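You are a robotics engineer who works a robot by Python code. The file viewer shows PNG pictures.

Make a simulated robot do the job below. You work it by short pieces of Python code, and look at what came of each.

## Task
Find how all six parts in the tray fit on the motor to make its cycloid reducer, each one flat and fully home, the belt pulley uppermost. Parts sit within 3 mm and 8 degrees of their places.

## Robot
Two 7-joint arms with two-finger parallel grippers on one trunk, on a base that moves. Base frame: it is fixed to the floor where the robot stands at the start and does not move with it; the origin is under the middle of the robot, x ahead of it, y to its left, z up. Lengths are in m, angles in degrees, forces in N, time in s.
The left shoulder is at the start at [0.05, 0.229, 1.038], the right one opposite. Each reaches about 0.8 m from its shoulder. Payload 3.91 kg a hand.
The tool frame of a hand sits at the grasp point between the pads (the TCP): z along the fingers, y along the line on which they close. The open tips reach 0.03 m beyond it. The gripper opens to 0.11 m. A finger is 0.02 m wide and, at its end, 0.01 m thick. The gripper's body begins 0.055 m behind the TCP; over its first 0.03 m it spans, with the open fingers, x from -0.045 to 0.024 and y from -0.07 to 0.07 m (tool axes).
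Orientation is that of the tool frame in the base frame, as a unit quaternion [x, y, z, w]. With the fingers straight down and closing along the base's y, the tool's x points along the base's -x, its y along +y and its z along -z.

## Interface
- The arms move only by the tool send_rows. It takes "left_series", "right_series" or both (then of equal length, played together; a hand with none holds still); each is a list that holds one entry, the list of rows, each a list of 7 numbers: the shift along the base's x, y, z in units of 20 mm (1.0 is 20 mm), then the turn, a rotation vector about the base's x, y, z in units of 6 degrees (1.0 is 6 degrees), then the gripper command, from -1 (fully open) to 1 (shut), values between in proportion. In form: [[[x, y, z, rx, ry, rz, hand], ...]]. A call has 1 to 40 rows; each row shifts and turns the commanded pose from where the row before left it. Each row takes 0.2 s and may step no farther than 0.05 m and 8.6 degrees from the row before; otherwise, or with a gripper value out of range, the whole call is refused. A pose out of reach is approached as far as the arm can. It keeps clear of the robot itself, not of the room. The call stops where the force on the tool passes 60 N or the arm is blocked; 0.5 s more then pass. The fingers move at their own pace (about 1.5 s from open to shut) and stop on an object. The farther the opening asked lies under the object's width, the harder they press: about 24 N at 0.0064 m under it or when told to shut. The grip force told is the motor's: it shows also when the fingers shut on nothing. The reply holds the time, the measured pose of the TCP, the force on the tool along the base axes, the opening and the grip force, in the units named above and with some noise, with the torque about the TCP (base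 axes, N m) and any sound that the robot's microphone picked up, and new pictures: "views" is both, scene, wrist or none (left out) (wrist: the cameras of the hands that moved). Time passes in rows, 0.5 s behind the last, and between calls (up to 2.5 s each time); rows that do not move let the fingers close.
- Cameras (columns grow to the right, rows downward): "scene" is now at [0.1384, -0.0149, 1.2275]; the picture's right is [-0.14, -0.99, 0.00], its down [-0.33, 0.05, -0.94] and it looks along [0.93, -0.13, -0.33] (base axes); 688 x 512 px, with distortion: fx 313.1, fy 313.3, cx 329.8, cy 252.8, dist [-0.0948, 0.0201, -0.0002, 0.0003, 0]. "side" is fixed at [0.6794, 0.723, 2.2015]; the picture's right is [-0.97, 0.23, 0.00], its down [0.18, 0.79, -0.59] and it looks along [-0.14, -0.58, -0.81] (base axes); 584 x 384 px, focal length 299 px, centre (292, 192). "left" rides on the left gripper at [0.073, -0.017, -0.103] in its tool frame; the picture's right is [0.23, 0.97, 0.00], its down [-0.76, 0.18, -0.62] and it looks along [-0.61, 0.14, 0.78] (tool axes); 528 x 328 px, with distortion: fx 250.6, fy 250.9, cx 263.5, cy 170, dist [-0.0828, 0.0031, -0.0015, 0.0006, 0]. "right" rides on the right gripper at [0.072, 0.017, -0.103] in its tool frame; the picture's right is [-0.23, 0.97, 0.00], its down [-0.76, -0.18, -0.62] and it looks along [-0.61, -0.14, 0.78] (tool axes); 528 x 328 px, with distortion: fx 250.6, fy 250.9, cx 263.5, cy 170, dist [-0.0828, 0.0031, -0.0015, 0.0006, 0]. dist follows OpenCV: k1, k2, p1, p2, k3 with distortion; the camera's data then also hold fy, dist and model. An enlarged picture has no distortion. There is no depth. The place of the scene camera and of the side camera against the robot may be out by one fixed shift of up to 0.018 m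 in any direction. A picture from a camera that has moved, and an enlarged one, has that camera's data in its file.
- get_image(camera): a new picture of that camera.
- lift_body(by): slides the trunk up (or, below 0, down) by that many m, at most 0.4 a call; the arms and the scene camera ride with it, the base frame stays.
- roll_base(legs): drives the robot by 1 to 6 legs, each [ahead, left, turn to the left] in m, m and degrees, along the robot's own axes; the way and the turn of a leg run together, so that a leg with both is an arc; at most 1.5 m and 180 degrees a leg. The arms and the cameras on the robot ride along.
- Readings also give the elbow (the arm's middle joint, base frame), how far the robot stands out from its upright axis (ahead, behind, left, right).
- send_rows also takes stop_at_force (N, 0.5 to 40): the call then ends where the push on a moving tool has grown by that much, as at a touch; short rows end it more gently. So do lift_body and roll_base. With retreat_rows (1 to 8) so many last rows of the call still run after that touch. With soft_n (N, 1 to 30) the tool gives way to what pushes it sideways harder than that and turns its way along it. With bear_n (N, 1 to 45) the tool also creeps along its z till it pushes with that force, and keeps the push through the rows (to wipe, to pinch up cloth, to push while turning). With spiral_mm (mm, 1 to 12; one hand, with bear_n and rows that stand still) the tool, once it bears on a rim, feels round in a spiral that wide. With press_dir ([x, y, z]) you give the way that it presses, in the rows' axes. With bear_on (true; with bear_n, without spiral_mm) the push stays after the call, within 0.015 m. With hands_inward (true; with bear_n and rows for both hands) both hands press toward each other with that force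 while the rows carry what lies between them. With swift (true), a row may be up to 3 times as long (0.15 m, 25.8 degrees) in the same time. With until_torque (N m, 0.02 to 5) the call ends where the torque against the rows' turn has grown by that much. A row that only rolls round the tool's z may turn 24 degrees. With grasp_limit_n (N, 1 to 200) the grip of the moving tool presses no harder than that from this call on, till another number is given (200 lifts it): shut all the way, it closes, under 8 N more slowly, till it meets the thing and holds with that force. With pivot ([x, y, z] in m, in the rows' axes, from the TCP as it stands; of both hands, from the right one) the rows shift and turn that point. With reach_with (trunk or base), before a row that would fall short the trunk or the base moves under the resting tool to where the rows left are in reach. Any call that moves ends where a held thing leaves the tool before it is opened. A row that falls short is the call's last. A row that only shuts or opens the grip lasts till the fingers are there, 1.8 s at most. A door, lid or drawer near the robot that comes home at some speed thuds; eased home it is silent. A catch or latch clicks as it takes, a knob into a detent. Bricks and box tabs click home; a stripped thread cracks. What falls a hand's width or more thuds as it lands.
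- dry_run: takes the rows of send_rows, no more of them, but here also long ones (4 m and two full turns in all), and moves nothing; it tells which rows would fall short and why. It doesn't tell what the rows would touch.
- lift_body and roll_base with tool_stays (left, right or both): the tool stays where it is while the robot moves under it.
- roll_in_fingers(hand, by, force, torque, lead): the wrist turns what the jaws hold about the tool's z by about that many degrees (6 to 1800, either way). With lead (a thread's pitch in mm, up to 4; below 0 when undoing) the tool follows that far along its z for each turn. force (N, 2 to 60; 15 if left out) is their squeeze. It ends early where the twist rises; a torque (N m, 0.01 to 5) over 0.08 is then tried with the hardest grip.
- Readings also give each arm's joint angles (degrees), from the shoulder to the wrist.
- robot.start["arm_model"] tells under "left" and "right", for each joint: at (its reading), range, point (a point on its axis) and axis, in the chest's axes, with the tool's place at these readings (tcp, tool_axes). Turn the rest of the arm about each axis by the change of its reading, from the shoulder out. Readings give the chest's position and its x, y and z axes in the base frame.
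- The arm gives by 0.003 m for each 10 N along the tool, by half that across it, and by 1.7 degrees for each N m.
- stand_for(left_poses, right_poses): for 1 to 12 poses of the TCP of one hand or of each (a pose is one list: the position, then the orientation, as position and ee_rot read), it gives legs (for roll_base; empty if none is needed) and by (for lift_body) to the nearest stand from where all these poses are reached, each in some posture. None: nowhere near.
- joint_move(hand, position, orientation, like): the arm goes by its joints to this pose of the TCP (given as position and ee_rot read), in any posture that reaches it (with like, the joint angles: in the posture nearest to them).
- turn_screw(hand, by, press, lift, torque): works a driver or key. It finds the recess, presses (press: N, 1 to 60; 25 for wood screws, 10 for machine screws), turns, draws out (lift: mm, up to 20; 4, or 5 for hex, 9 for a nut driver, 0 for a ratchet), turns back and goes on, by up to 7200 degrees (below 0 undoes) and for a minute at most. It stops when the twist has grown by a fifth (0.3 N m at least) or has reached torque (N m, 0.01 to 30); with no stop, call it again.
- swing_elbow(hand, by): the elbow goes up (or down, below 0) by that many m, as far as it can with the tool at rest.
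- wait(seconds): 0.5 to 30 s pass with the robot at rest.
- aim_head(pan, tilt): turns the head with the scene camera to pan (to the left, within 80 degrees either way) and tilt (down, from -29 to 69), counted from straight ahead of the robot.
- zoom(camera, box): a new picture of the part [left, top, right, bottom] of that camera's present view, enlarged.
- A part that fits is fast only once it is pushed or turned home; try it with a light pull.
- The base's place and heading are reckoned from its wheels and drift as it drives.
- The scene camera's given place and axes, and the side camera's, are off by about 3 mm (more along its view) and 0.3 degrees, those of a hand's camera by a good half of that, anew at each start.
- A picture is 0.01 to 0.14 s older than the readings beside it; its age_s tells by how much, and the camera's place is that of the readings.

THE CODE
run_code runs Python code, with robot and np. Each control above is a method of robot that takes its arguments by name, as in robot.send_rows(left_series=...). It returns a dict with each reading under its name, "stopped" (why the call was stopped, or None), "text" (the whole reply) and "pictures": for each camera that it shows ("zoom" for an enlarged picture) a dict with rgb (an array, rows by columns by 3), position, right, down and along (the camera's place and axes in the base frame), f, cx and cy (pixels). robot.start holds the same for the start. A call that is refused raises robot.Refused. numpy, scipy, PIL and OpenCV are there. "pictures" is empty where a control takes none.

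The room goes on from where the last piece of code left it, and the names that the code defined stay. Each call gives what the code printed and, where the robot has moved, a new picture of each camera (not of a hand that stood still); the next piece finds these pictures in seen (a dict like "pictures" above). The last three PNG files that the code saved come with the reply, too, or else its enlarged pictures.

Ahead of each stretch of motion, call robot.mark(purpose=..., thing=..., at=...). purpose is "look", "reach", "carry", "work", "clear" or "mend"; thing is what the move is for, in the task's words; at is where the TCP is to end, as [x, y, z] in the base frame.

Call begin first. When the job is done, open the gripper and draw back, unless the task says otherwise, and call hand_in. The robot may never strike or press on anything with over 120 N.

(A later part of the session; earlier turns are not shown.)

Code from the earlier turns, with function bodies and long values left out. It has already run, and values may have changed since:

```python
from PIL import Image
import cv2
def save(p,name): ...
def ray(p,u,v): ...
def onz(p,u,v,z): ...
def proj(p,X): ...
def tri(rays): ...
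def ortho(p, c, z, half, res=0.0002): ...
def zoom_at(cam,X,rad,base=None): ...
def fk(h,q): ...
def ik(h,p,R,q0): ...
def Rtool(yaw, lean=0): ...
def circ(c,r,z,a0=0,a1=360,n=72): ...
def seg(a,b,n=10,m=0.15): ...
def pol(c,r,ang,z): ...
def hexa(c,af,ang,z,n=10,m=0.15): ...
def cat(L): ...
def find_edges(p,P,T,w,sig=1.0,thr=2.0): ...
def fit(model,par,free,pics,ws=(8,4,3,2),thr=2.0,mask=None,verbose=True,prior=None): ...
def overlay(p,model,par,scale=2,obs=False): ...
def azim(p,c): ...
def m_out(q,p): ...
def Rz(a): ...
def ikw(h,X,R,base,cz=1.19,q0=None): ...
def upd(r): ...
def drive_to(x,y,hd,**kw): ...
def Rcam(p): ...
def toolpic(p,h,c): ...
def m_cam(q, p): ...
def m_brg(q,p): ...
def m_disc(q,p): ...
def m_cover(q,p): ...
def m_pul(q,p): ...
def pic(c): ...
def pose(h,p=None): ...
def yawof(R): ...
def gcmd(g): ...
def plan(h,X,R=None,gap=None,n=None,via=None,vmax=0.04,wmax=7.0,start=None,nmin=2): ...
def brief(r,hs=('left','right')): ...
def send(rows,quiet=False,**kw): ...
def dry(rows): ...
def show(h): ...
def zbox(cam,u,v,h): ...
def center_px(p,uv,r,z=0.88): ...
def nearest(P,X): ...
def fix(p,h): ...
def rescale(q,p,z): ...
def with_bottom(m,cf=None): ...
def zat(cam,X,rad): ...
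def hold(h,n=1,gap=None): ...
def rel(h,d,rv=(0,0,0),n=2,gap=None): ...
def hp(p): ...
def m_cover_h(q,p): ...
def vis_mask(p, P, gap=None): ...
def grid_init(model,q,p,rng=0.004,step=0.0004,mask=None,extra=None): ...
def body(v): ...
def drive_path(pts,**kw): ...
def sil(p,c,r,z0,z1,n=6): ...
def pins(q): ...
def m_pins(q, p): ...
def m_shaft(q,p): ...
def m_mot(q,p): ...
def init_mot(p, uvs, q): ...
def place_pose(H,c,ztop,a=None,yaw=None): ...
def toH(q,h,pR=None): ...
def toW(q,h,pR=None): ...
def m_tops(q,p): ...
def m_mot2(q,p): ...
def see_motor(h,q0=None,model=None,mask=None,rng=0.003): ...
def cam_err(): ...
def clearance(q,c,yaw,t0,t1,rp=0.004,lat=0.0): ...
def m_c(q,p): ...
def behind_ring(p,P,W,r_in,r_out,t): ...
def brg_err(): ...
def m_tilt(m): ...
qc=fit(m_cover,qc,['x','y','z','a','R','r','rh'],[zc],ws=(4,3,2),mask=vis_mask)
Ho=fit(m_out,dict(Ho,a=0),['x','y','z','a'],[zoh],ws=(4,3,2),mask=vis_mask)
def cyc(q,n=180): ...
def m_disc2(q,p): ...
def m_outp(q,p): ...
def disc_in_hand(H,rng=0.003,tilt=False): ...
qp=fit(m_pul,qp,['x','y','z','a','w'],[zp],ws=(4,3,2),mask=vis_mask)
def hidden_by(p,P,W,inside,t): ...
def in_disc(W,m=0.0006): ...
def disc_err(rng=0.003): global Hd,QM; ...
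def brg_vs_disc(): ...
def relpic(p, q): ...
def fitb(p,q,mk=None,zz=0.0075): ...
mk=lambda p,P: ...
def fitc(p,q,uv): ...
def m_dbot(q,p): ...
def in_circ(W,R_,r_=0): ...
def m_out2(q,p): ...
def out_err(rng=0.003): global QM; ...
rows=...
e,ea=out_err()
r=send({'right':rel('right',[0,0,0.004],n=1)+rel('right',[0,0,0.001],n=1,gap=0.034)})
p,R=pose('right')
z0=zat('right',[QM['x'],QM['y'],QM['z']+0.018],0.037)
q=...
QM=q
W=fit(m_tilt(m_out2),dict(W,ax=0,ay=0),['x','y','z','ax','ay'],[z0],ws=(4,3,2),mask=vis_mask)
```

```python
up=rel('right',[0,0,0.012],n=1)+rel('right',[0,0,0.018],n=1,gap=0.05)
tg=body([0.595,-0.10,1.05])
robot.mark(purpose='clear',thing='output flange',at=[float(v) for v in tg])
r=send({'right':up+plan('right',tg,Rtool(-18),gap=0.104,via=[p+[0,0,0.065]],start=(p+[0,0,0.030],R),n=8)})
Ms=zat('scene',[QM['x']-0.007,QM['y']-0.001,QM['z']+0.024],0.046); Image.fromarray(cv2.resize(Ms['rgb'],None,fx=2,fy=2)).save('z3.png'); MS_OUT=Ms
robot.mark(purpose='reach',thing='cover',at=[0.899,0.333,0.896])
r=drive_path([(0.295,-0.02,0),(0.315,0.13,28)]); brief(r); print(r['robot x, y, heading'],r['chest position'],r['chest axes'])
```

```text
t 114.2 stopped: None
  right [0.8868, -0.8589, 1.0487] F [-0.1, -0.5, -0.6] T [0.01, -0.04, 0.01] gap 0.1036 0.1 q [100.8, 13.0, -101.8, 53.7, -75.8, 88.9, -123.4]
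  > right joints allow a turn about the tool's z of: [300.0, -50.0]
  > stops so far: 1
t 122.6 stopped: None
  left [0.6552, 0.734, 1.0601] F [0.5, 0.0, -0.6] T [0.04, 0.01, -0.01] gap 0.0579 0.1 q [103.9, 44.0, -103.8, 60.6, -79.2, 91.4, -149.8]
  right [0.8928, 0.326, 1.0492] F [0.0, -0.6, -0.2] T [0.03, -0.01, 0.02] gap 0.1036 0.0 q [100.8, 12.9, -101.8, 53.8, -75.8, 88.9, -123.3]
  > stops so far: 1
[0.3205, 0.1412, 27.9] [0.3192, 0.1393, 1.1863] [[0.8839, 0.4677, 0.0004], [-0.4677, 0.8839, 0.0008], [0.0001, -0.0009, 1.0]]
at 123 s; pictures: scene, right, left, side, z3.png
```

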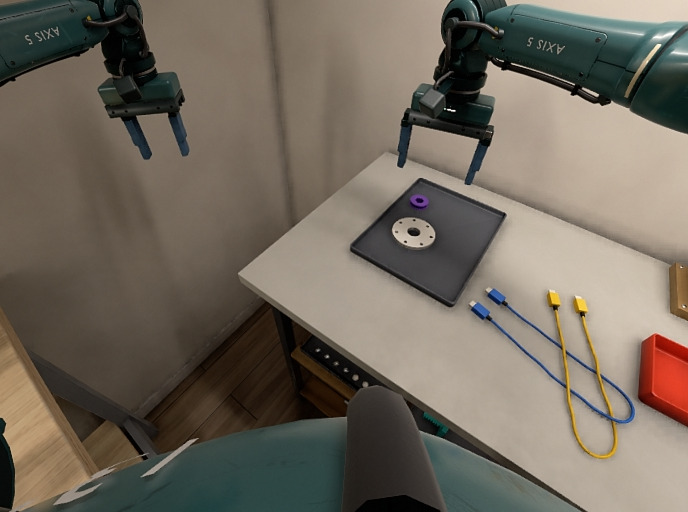

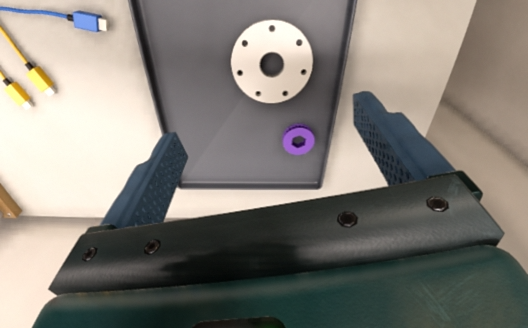

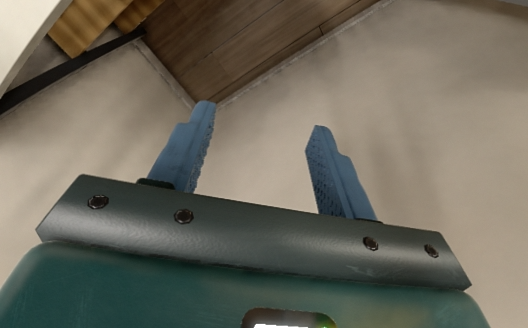

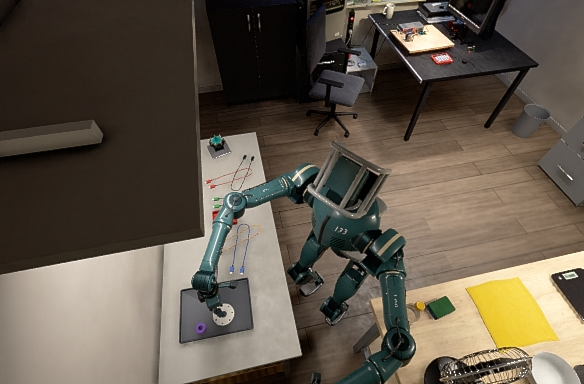

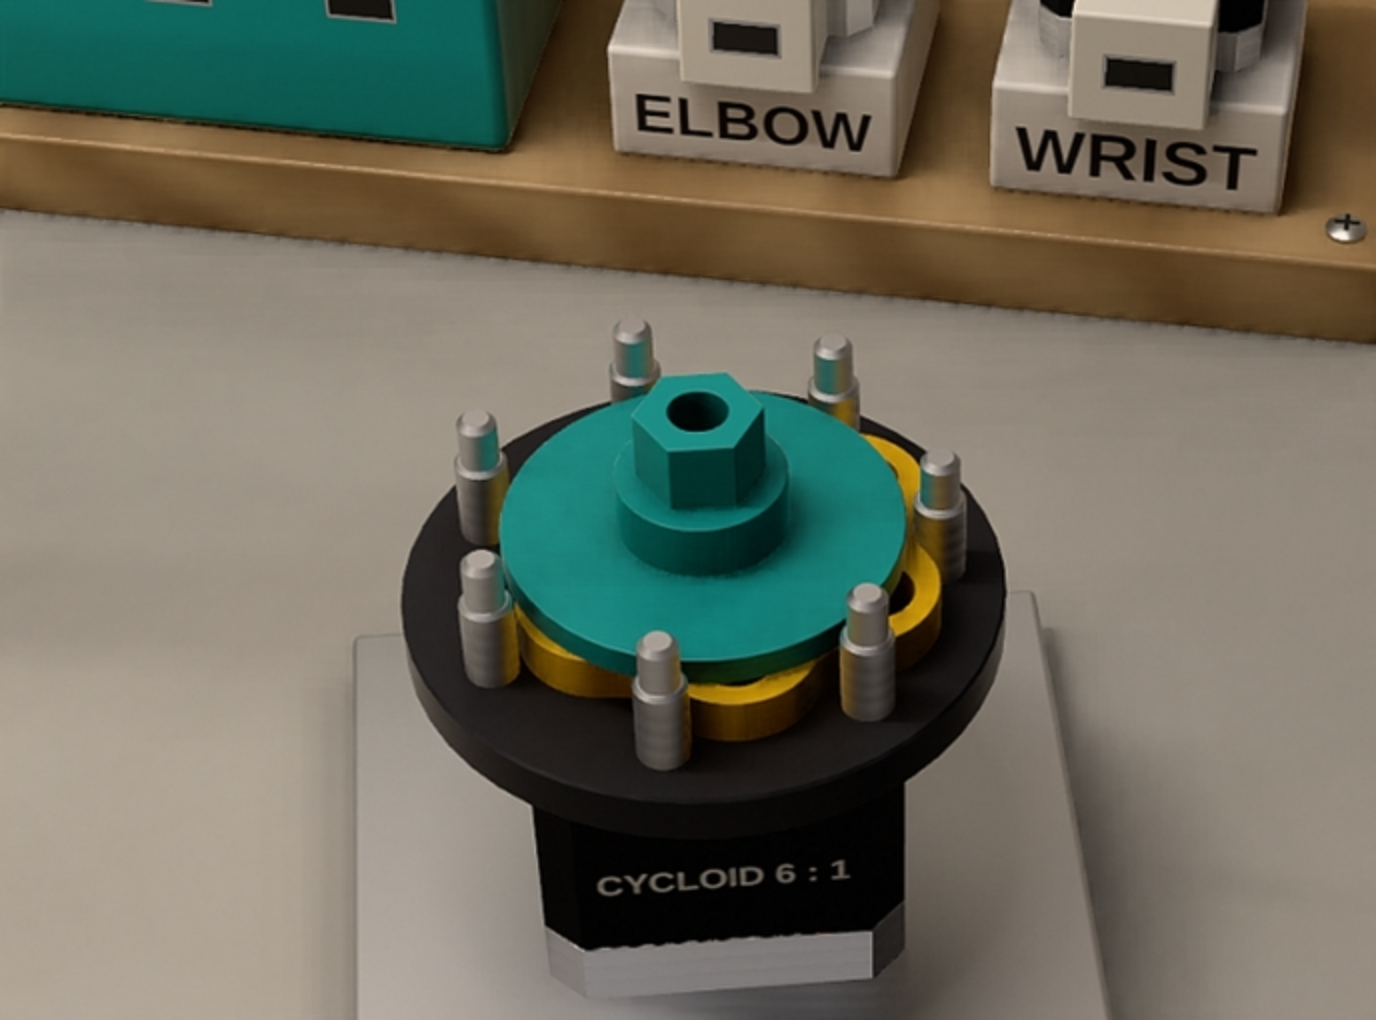

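```python
p,R=show('right'); base=fix(pic('right'),'right')
X=onz(base,271.5,64,0.871); zc=zat('right',X,0.052)
qc=grid_init(m_cover,dict(qc,x=X[0],y=X[1],z=0.871),zc,0.003,0.0003)
qc=fit(m_cover,qc,['x','y','z','a'],[zc],ws=(4,3,2),mask=vis_mask)
rim=onz(base,341,60,0.866); print('rim',rim,rim[1]-qc['y'])
X=onz(base,298,141,0.876); zp=zat('right',X,0.03)
qp=grid_init(m_pul,dict(qp,x=X[0],y=X[1],z=qc['z']+0.0045),zp,0.003,0.0003); qp=fit(m_pul,qp,['x','y','a','R','w'],[zp],ws=(4,3,2))
assert rim[1]-qc['y']>0.068
tg=np.array([qc['x'],qc['y'],qc['z']+0.0255])
robot.mark(purpose='reach',thing='cover',at=[float(v) for v in tg])
rows={'right':plan('right',tg,Rtool(8),gap=0.1,via=[[tg[0],tg[1],0.98]],n=8)+hold('right',1,gap=0.1)}
if dry(rows)['text'].startswith('every'):
    r=send(rows); p,R=show('right')
    def cover_in_hand(H,rng=0.003):
        z=hp(fix(zbox('right',264,118,76),'right'))
        if rng: H=grid_init(m_cover,H,z,rng,0.0002,vis_mask)
        H=fit(m_tilt(m_cover),dict(H,ax=H.get('ax',0),ay=H.get('ay',0)),['x','y','z','a','ax','ay'],[z],ws=(4,3,2),mask=vis_mask)
        return H,z
    Hc,z=cover_in_hand(toH(qc,'right'),0.004)
    Image.fromarray(overlay(z,m_tilt(m_cover),Hc,2)).save('z1.png')
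```

```text
right tcp [0.8942 0.3278 1.0511] yaw 10.68 z axis [-0.0025 -0.0018 -1.    ]
n 289 med px 0.15 {'x': 0.89913, 'y': 0.33616, 'z': 0.8726, 'a': 178.41}
rim [0.8981 0.4128 0.866 ] 0.07661460268384646
n 132 med px 0.14 {'x': 0.99562, 'y': 0.36855, 'a': -5.61, 'R': 0.02026, 'w': 0.01767}
dry: every row is in reach
t 124.9 stopped: None
  right [0.8989, 0.3358, 0.8955] F [-0.2, 1.1, -0.1] T [-0.05, 0.01, -0.02] gap 0.0997 0.0 q [85.6, 8.5, -105.3, 45.5, -81.6, 75.6, -123.5]
  > right joints allow a turn about the tool's z of: [300.0, -40.0]
  > stops so far: 1
right tcp [0.8986 0.337  0.8962] yaw 7.89 z axis [-0.0022 -0.0007 -1.    ]
n 290 med px 0.17 {'x': -0.00023, 'y': -0.00095, 'z': -0.02469, 'a': 170.53, 'ax': -0.01, 'ay': 0.32}
at 125 s; pictures: scene, right, side, z1.png
```

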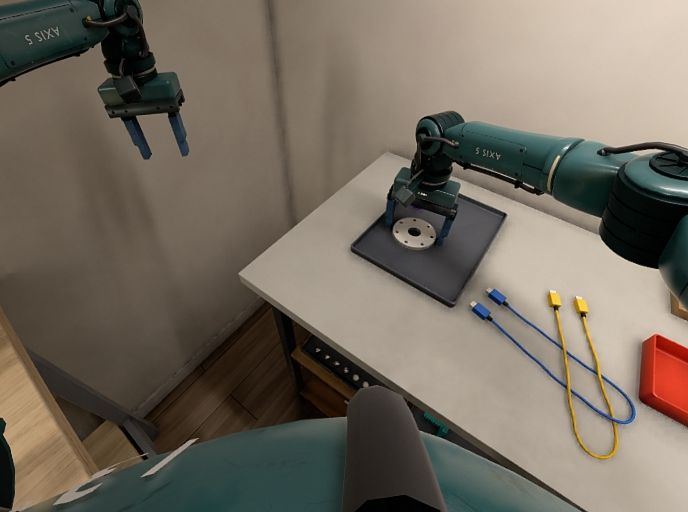

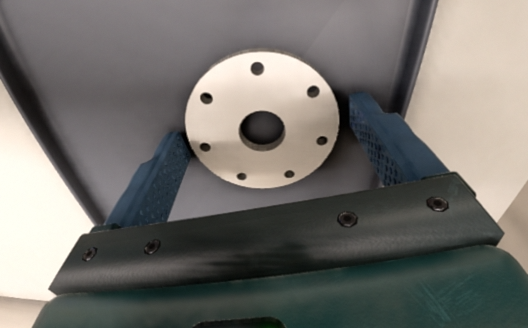

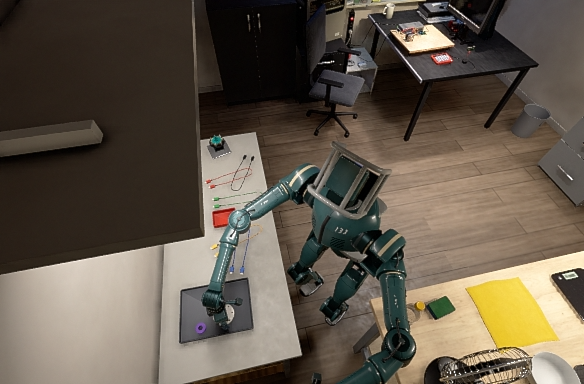

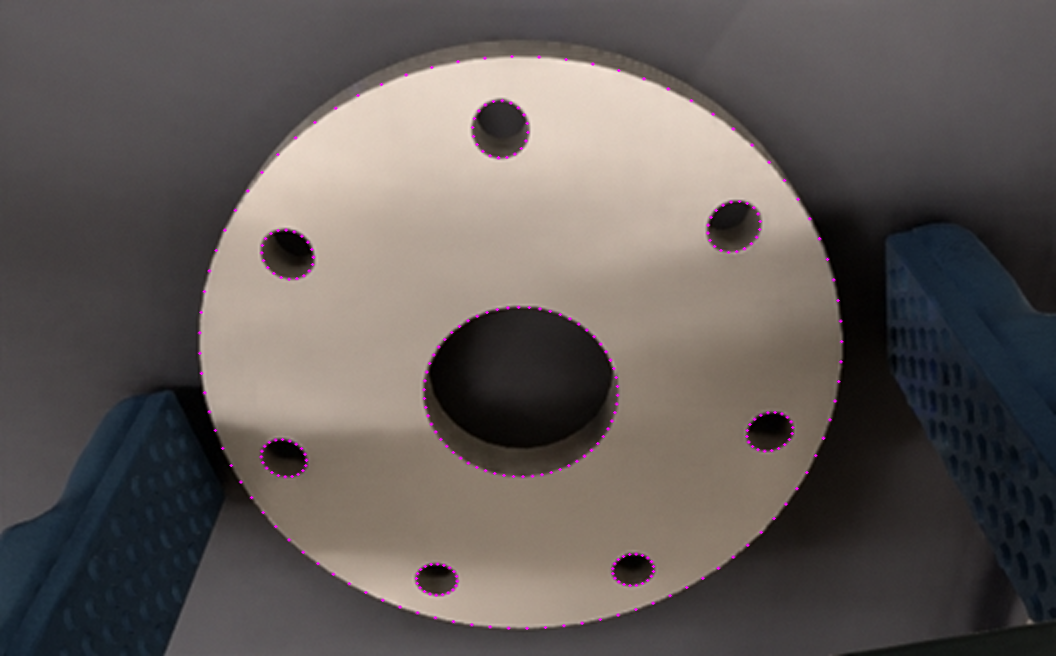

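```python
r=send({'right':rel('right',[0,-0.001,-0.0005],n=1,gap=0.095)+hold('right',1,gap=0)}); p,R=show('right')
Hc,z=cover_in_hand(dict(Hc,y=0),0.0015)
assert 0.084<r['right_finger_gap']<0.089
tg=body([0.51,-0.16,1.08])
robot.mark(purpose='carry',thing='cover',at=[float(v) for v in tg])
r=send({'right':plan('right',tg,Rtool(28+9),via=[[p[0],p[1],1.04]],n=11)})
Hc,z=cover_in_hand(Hc,0)
assert r['stopped'] is None and 0.084<r['right_finger_gap']<0.089
robot.mark(purpose='reach',thing='belt pulley',at=[0.9956,0.3686,0.895])
r=drive_path([(0.322,0.125,-16)]); brief(r); print(r['robot x, y, heading'],r['chest position'],r['chest axes'])
Hc,z=cover_in_hand(Hc,0)
p,R=show('left')
zp=zat('left',[qp['x'],qp['y'],qp['z']],0.035)
qp2=grid_init(m_pul,dict(qp,z=0.8757),zp,0.008,0.0004,vis_mask); qp2=fit(m_pul,qp2,['x','y','z','a'],[zp],ws=(4,3,2),mask=vis_mask)
Image.fromarray(np.vstack([overlay(zp,m_pul,qp2,2),overlay(z,m_tilt(m_cover),Hc,2)])).save('z1.png')
```

```text
t 126.7 stopped: None
  right [0.8997, 0.3353, 0.8964] F [0.4, -0.1, 1.7] T [0.01, 0.02, 0.01] gap 0.0868 23.5 q [85.6, 8.9, -105.3, 45.9, -81.7, 75.6, -123.5]
  > right joints allow a turn about the tool's z of: [300.0, -40.0]
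  > stops so far: 1
right tcp [0.9001 0.3351 0.8958] yaw 7.99 z axis [-0.0036  0.0022 -1.    ]
n 276 med px 0.15 {'x': 0.00055, 'y': -5e-05, 'z': -0.02454, 'a': 170.32, 'ax': -0.03, 'ay': 0.24}
t 129.3 stopped: None
  right [0.8439, 0.2366, 1.0807] F [0.3, 0.8, 0.7] T [0.0, 0.02, 0.0] gap 0.0868 23.9 q [107.0, 33.9, -99.7, 87.1, -76.0, 90.5, -137.3]
  > right joints allow a turn about the tool's z of: [320.0, -30.0]
  > stops so far: 1
n 268 med px 0.26 {'x': 0.0006, 'y': -1e-05, 'z': -0.02457, 'a': 170.28, 'ax': -0.07, 'ay': 0.24}
t 131.8 stopped: None
  left [0.976, 0.3205, 1.0598] F [0.4, 0.1, -0.4] T [0.0, 0.0, 0.02] gap 0.0579 0.1 q [103.9, 44.0, -103.9, 60.6, -79.3, 91.4, -149.8]
  right [0.7659, -0.1705, 1.0805] F [0.5, 0.6, -0.8] T [-0.02, 0.01, -0.01] gap 0.0868 23.9 q [107.0, 33.8, -99.8, 87.0, -76.0, 90.5, -137.3]
  > stops so far: 1
[0.3222, 0.1265, -16.1] [0.3213, 0.1234, 1.1855] [[0.9614, -0.2753, 0.0], [0.2753, 0.9614, -0.0002], [0.0001, 0.0002, 1.0]]
n 270 med px 0.28 {'x': 0.0006, 'y': -2e-05, 'z': -0.02453, 'a': 170.31, 'ax': -0.08, 'ay': 0.31}
left tcp [0.9768 0.3195 1.0584] yaw -1.16 z axis [-0.002   0.0018 -1.    ]
n 132 med px 0.16 {'x': 0.99608, 'y': 0.36705, 'z': 0.8748, 'a': -5.61}
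at 132 s; pictures: scene, right, left, side, z1.png
```

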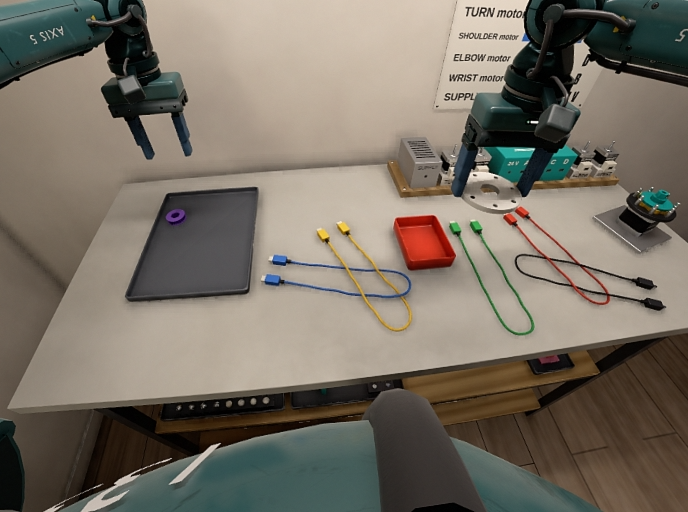

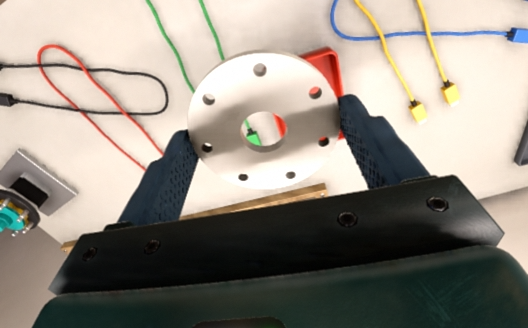

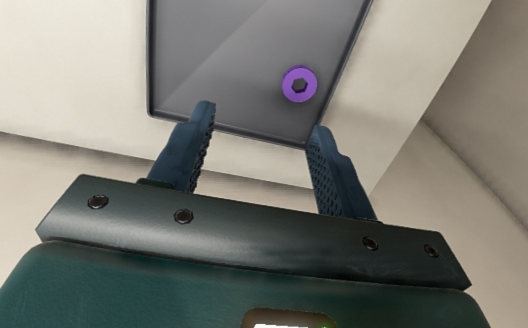

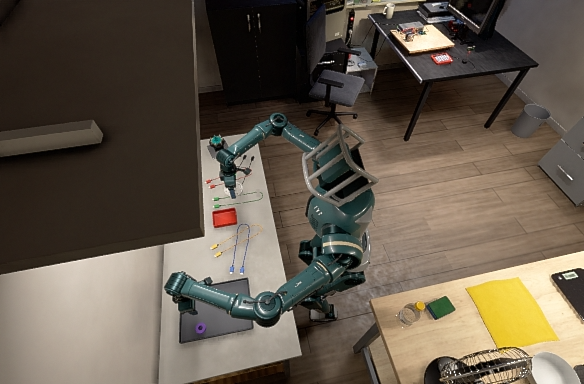

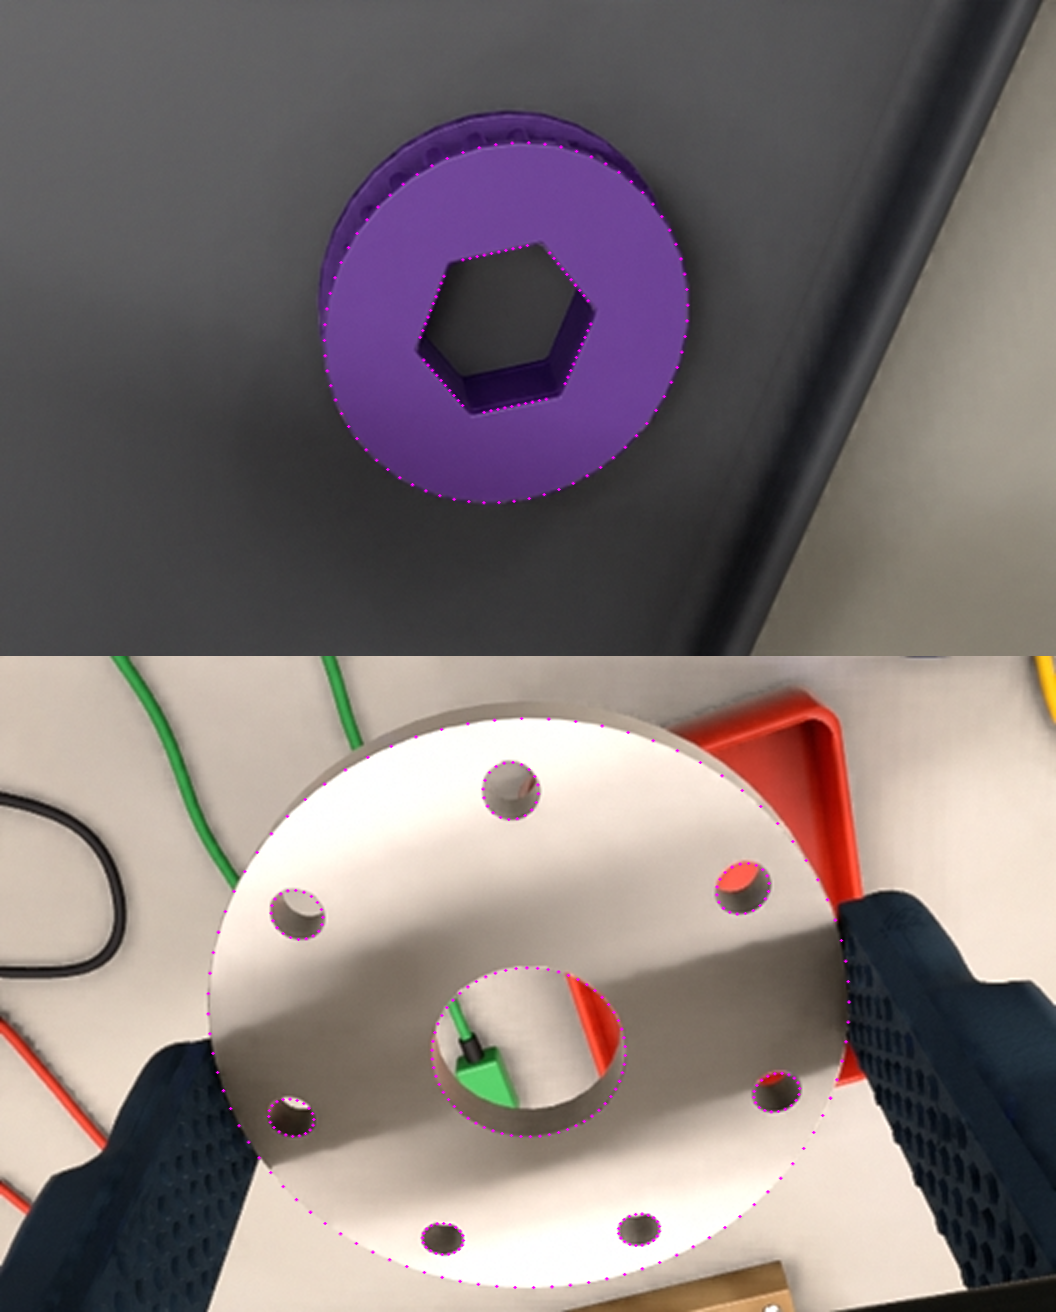

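```python
rim=onz(zp,398,160,0.865); print('rim',rim[1]-qp2['y'])
tg=np.array([qp2['x'],qp2['y'],qp2['z']+0.0215])
robot.mark(purpose='reach',thing='belt pulley',at=[float(v) for v in tg])
rows={'left':plan('left',tg,Rtool(54.4),gap=0.053,via=[[tg[0],tg[1],1.0],[tg[0],tg[1],0.96]],n=10)+hold('left',1,gap=0.053)}
if dry(rows)['text'].startswith('every'):
    r=send(rows); p,R=show('left')
    def m_pul2(q,p):
        c=(q['x'],q['y']); az=azim(p,c); return cat([m_pul(q,p),circ(c,q['R'],q['z']-q['t'],az-55,az+55,24)])
    def pul_in_hand(H,rng=0.003,free=['x','y','z','a','ax','ay']):
        z=hp(fix(zbox('left',263,131,43),'left'))
        if rng: H=grid_init(m_pul,H,z,rng,0.0002,vis_mask)
        H=fit(m_tilt(m_pul2),dict(H,ax=H.get('ax',0),ay=H.get('ay',0)),free,[z],ws=(5,3,2),mask=vis_mask)
        return H,z
    Hp,z=pul_in_hand(dict(toH(qp2,'left'),t=0.012),0.004,['x','y','z','a','t'])
    Image.fromarray(overlay(z,m_tilt(m_pul2),Hp,2)).save('z1.png')
    save(zat('scene',p+[-0.007,0,-0.012],0.03),'z2.png')
```

```text
rim 0.034864023982618064
dry: every row is in reach
t 134.2 stopped: None
  left [0.9953, 0.3664, 0.8976] F [0.5, -0.5, -0.7] T [-0.04, -0.02, 0.0] gap 0.0529 0.0 q [86.1, 42.8, -105.8, 48.7, -79.6, 74.2, -104.8]
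  > left joints allow a turn about the tool's z of: [60.0, -280.0]
  > stops so far: 1
left tcp [0.9956 0.3671 0.8968] yaw 54.32 z axis [ 0.0005 -0.0019 -1.    ]
n 155 med px 0.27 {'x': 0.00093, 'y': 8e-05, 'z': -0.02171, 'a': -59.96, 't': 0.01054}
at 134 s; pictures: scene, left, side, z1.png, z2.png
```

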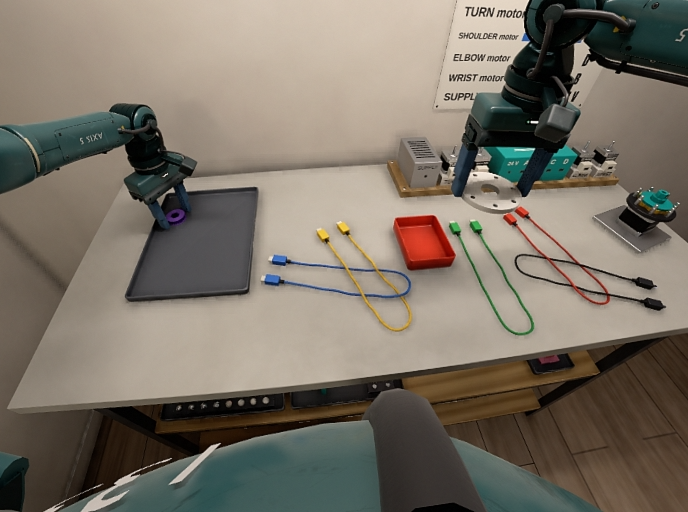

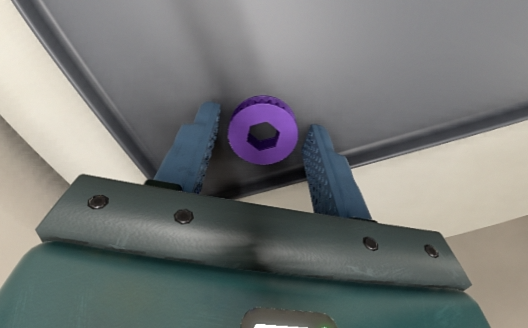

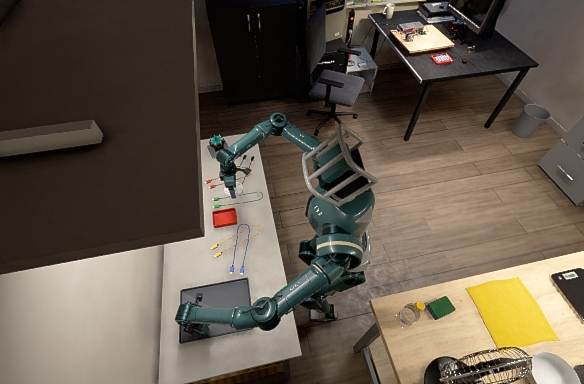

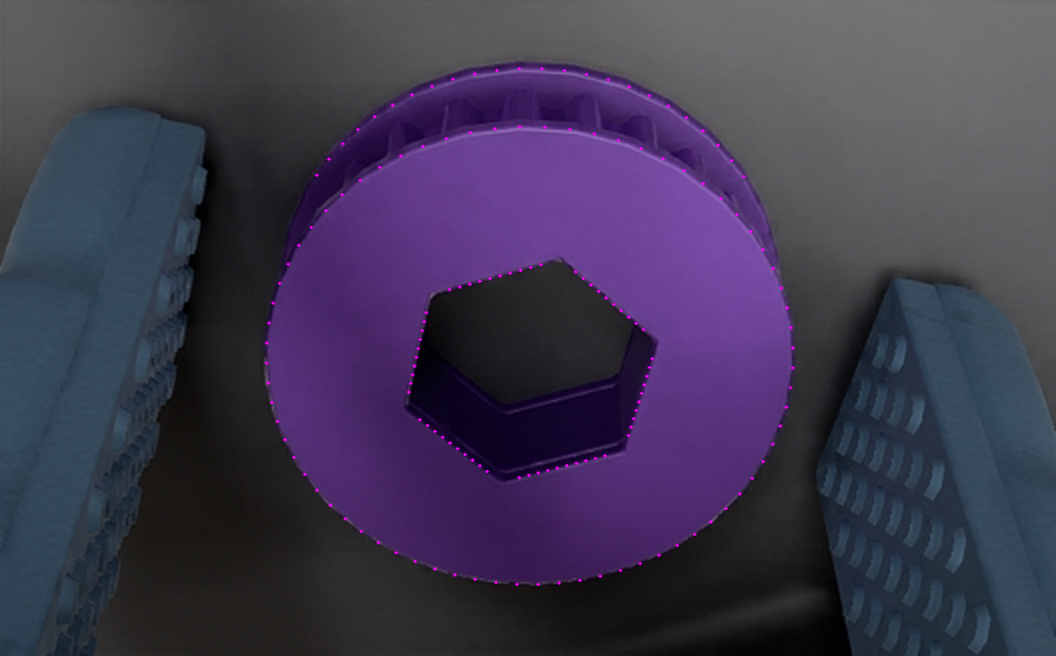

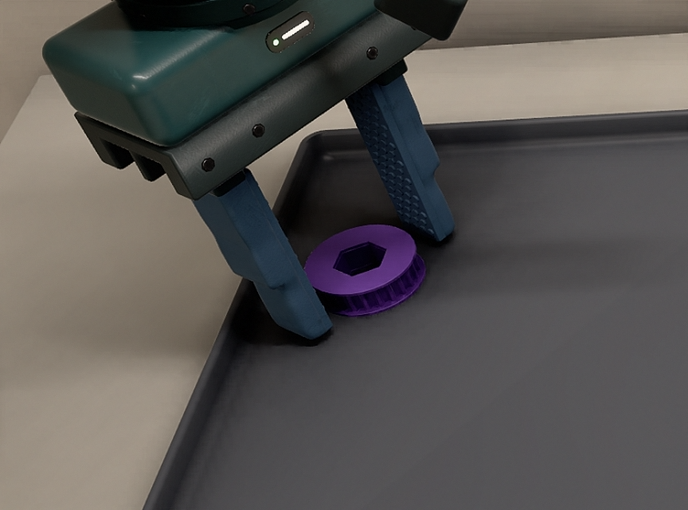

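```python
d=Rz(54.4)@np.array([0.0006,0,-0.0032])
r=send({'left':rel('left',d,n=2,gap=0.046)})
Hp,z=pul_in_hand(dict(Hp,z=-0.0186),0.002,['x','y','z','a'])
dz=float(np.clip(Hp['z']+0.0184,-0.0015,0.001))
r=send({'left':rel('left',[0,0,dz],n=1,gap=0)+hold('left',1,gap=0)}); p,R=show('left')
Hp,z=pul_in_hand(dict(Hp,y=0,z=-0.0185),0.0015)
Image.fromarray(overlay(z,m_tilt(m_pul2),Hp,2)).save('z1.png')
```

```text
t 134.9 stopped: None
  left [0.9963, 0.3677, 0.8939] F [0.5, -0.6, 0.5] T [0.0, 0.01, 0.0] gap 0.0461 0.1 q [85.8, 42.6, -105.8, 48.3, -79.6, 74.0, -105.1]
  > left joints allow a turn about the tool's z of: [60.0, -280.0]
  > stops so far: 1
n 155 med px 0.30 {'x': 0.00013, 'y': -0.00024, 'z': -0.01891, 'a': -59.96}
t 135.9 stopped: None
  left [0.9964, 0.3677, 0.8939] F [0.5, 0.3, -0.2] T [-0.04, -0.01, 0.01] gap 0.0384 23.5 q [85.7, 42.6, -105.8, 48.3, -79.6, 74.0, -105.1]
  > left joints allow a turn about the tool's z of: [60.0, -280.0]
  > stops so far: 1
left tcp [0.9964 0.3669 0.8938] yaw 54.29 z axis [ 0.001 -0.001 -1.   ]
n 133 med px 0.28 {'x': 6e-05, 'y': -7e-05, 'z': -0.01878, 'a': -59.94, 'ax': -0.22, 'ay': -0.13}
at 136 s; pictures: scene, left, side, z1.png
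```

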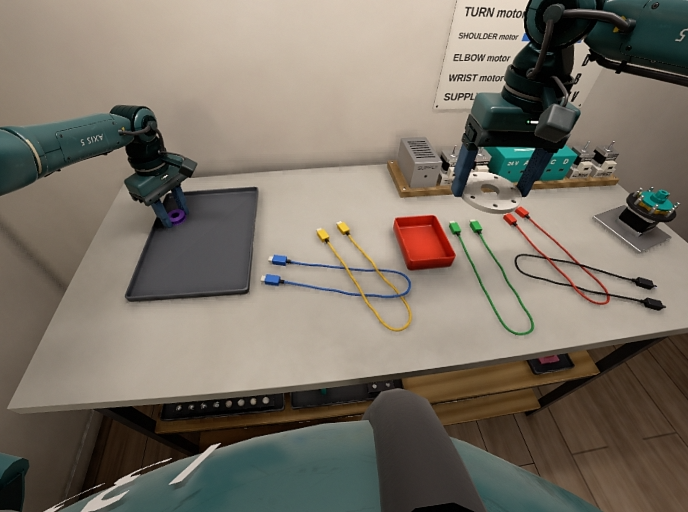

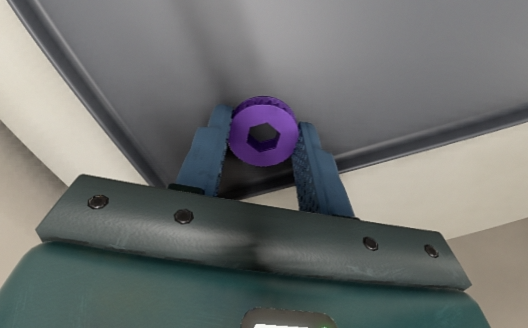

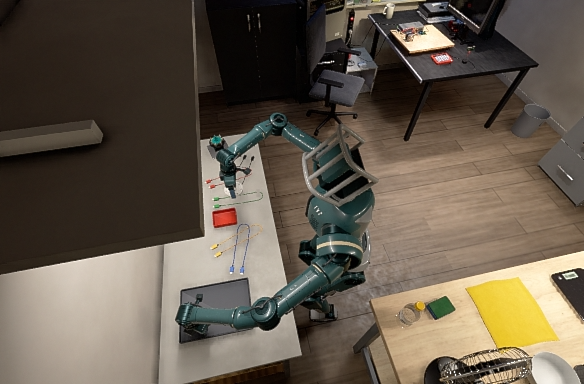

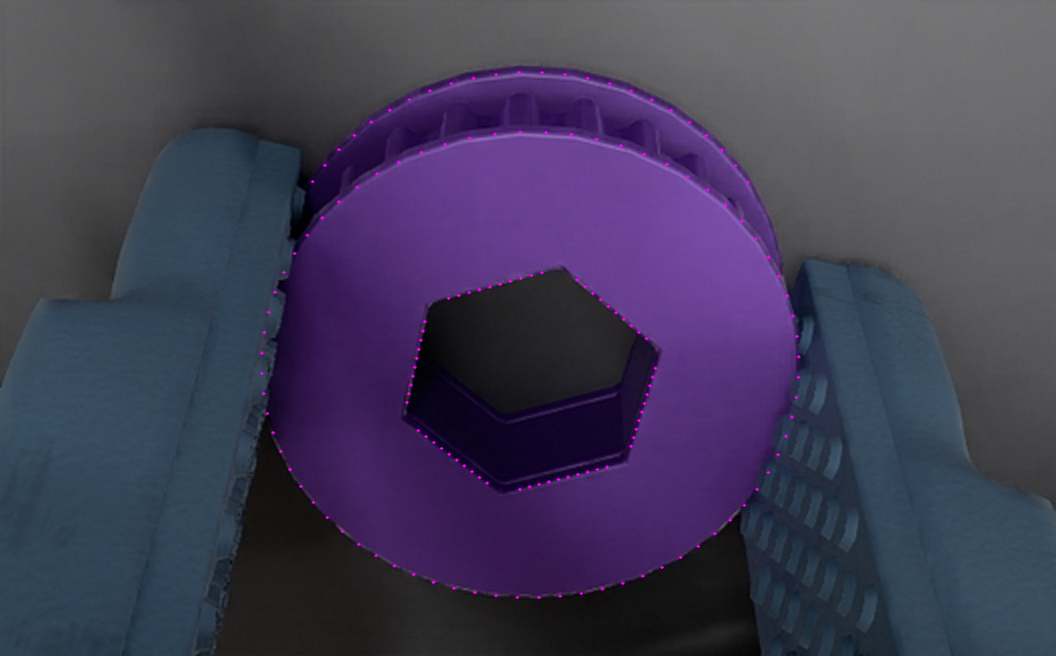

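```python
tg=body([0.55,0.29,1.07])
robot.mark(purpose='carry',thing='cover and belt pulley to the motor',at=[0.827,-0.654,0.977])
rows={'left':rel('left',[0,0,0.008],n=1)+plan('left',tg,Rtool(43-16),via=[[p[0],p[1],1.02]],start=(p+[0,0,0.008],R),n=9)}
r=send(rows)
Hp,z=pul_in_hand(Hp,0.001)
assert r['stopped'] is None and r['left_finger_gap']>0.035 and abs(Hp['ay'])<3
r=drive_path([(0.30,-0.665,0)]); brief(r); print(r['robot x, y, heading'],r['chest position'],r['chest axes'])
Hp,z=pul_in_hand(Hp,0); Hc,z=cover_in_hand(Hc,0)
Ms=zat('scene',[QM['x']-0.007,QM['y']-0.001,QM['z']+0.024],0.055); save(Ms,'z1.png')
Mr_=zat('right',[QM['x'],QM['y'],QM['z']+.012],0.065); Image.fromarray(cv2.resize(Mr_['rgb'],None,fx=2,fy=2)).save('z2.png')
```

```text
t 138.3 stopped: None
  left [0.9291, 0.2514, 1.0717] F [-0.4, 0.1, -1.0] T [0.04, 0.0, 0.0] gap 0.0384 24.4 q [106.5, 43.5, -103.0, 75.6, -78.1, 91.2, -106.2]
  > left joints allow a turn about the tool's z of: [60.0, -280.0]
  > stops so far: 1
n 112 med px 0.29 {'x': 0.00011, 'y': -2e-05, 'z': -0.019, 'a': -60.41, 'ax': 0.09, 'ay': 0.34}
t 145.6 stopped: None
  left [0.8458, -0.3928, 1.0701] F [-0.2, 0.5, 0.1] T [0.0, 0.0, 0.02] gap 0.0384 24.1 q [106.4, 43.5, -103.1, 75.5, -78.1, 91.2, -106.3]
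  right [0.8055, -0.8434, 1.0804] F [-0.6, 0.4, -0.7] T [-0.03, 0.01, 0.02] gap 0.0868 23.7 q [107.1, 33.8, -99.7, 86.9, -75.9, 90.6, -137.3]
  > stops so far: 1
[0.2984, -0.6774, -0.3] [0.2967, -0.6804, 1.1852] [[1.0, -0.0046, 0.0003], [0.0046, 1.0, 0.0001], [-0.0003, -0.0001, 1.0]]
n 126 med px 0.40 {'x': -0.00096, 'y': -0.00025, 'z': -0.0169, 'a': -60.24, 'ax': -0.72, 'ay': 1.93}
n 267 med px 0.17 {'x': 0.00064, 'y': 6e-05, 'z': -0.0246, 'a': 170.29, 'ax': -0.11, 'ay': 0.27}
at 146 s; pictures: scene, right, left, side, z1.png, z2.png
```

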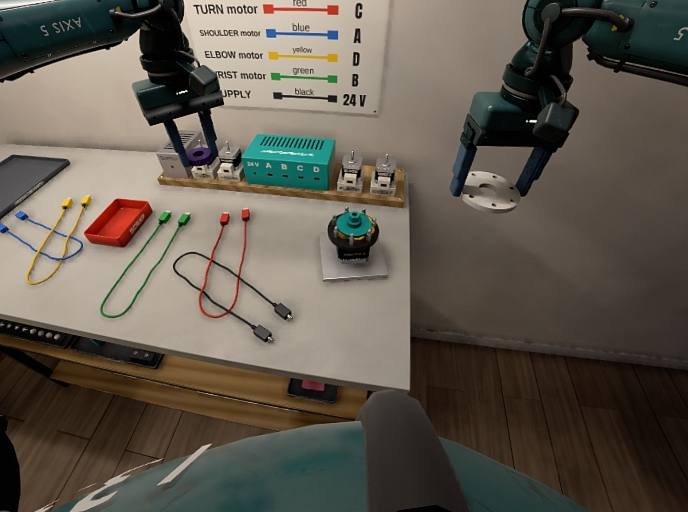

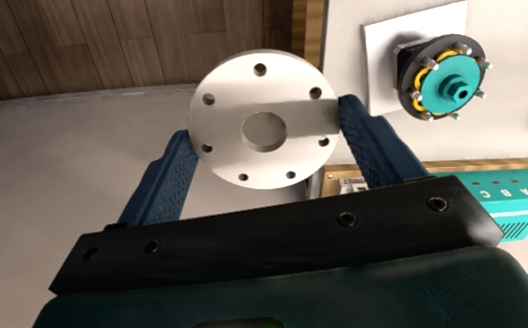

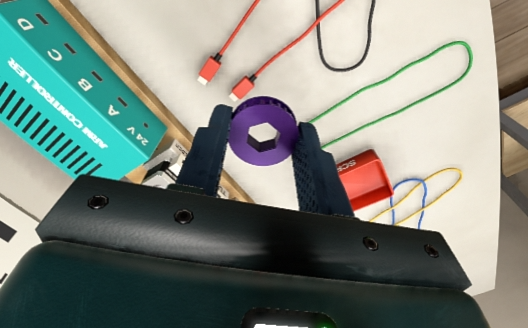

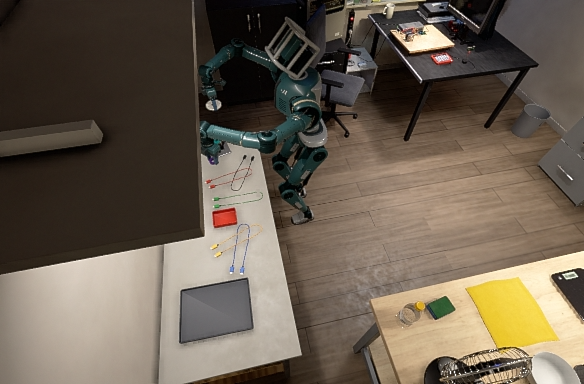

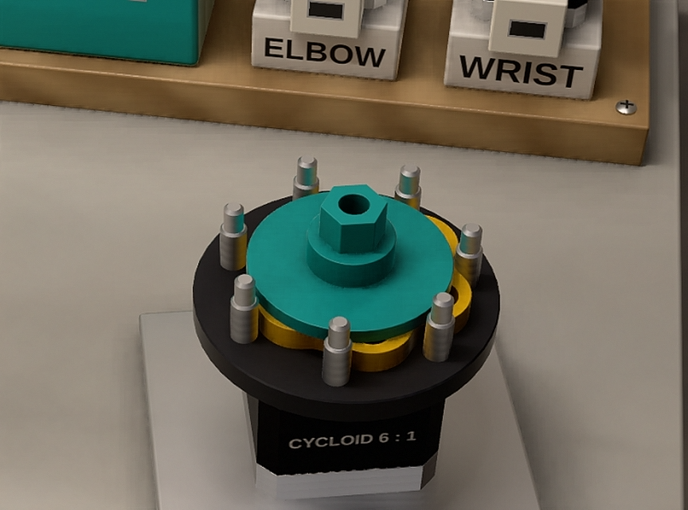

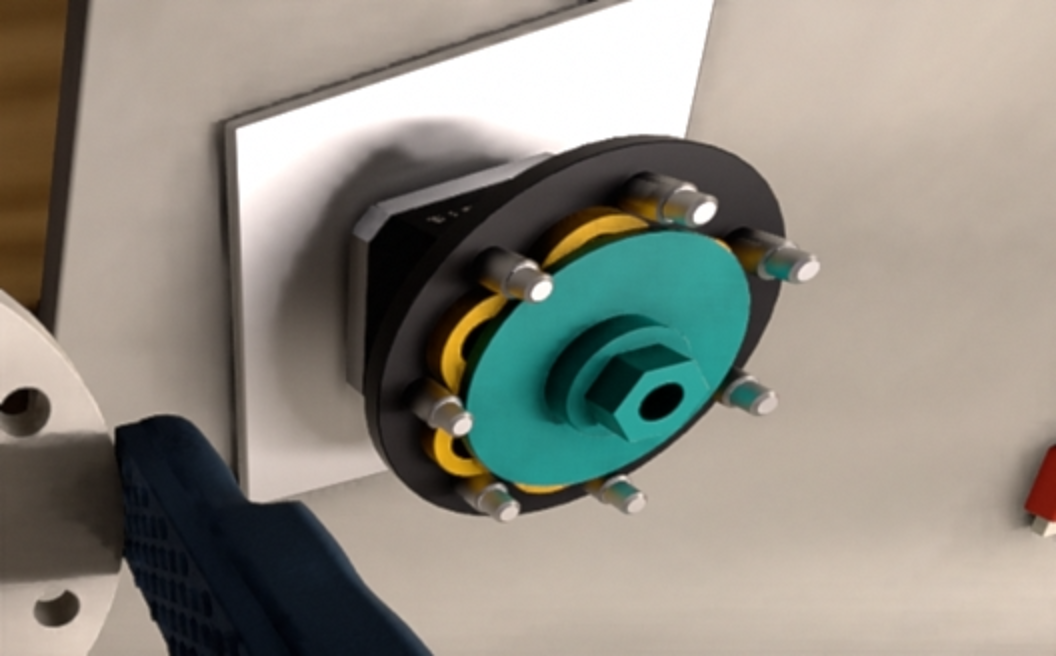

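```python
def init2(p,uvs,z):
    q=init_mot(p,uvs,dict(QM,z=z,h2=QM['h3']))|dict(h2=QM['h2'])
    if q['a']>0: q['a']-=360/7
    return q
def m_mot3(q,p):
    az=azim(p,(q['x'],q['y'])); return cat([m_tops(q,p),circ((q['x'],q['y']),q['R'],q['z'],az-105,az+105,80)])
qr=fit(m_mot3,init2(Mr_,[(352,105),(403.5,135.5),(383,202),(317,252),(254,255),(231,212),(270.5,145)],0.93),['x','y','z','a'],[Mr_],ws=(3,2,2))
qs=fit(m_mot3,init2(Ms,[(307,160),(410,169),(472,228),(443,297),(338,321),(244,279),(233,207)],0.939),['x','y','z','a'],[Ms],ws=(3,2,2))
Mr2=zat('right',[qr['x'],qr['y'],qr['z']+0.025],0.03); Ms2=zat('scene',[qs['x'],qs['y'],qs['z']+0.022],0.03)
def m_hex(q,p): return cat([circ((q['x'],q['y']),q['rb'],q['z']+q['hx'],n=36)]+hexa((q['x'],q['y']),q['w'],q['a'],q['z']+q['hx']))
PP=[relpic(Mr2,qr),relpic(Ms2,qs)]
FO=fit(m_out,dict(Ho,x=0,y=-0.0002,z=0.014,a=-17.3),['x','y','z','a'],PP,ws=(5,3,2))
FO=fit(m_hex,FO,['x','y','hx','a','w','rb'],PP,ws=(3,2,2))
FO['da']=FO['a']-qr['a']
Image.fromarray(np.vstack([overlay(PP[0],m_out,FO,2),overlay(PP[1],m_out,FO,2)[200:856,160:1216]])).save('z1.png')
QM=qr; QS=qs
tg,yw=place_pose(Hc,(qr['x'],qr['y']),qr['z']+0.036+0.005+0.008,a=qr['a']+4*360/7); print(tg,yw)
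rows={'right':plan('right',tg,Rtool(yw),via=[[tg[0],tg[1]-0.01,1.07],tg+[0,0,0.04]],n=10)+hold('right')}
if dry(rows)['text'].startswith('every'):
    robot.mark(purpose='carry',thing='cover onto the seven ring pins',at=[float(tg[0]),float(tg[1]),float(tg[2]-0.027)])
    r=send(rows); p,R=show('right')
    z=zat('right',[qr['x'],qr['y'],qr['z']+0.025],0.06); Image.fromarray(overlay(z,m_mot3,qr,2.5)).save('z2.png')
```

```text
n 265 med px 0.34 {'x': 0.82792, 'y': -0.65366, 'z': 0.93154, 'a': -25.71}
n 293 med px 0.37 {'x': 0.82225, 'y': -0.65582, 'z': 0.93901, 'a': -25.59}
n 438 med px 0.50 {'x': 0.00021, 'y': -0.00013, 'z': 0.01372, 'a': -17.92}
n 182 med px 0.51 {'x': 0.00024, 'y': 0.0, 'hx': 0.02098, 'a': -16.8, 'w': 0.0168, 'rb': 0.00444}
[ 0.8273 -0.6538  1.0051] 9.715810668410626
dry: every row is in reach
t 148.6 stopped: None
  right [0.8275, -0.6544, 1.0045] F [-0.1, -0.5, 0.6] T [0.0, -0.03, 0.0] gap 0.0868 23.6 q [97.5, 1.4, -101.4, 61.7, -78.0, 83.8, -130.9]
  > right joints allow a turn about the tool's z of: [310.0, -40.0]
  > stops so far: 1
right tcp [ 0.8278 -0.6537  1.0034] yaw 9.52 z axis [-0.0003 -0.0014 -1.    ]
at 149 s; pictures: scene, right, side, z1.png, z2.png
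```

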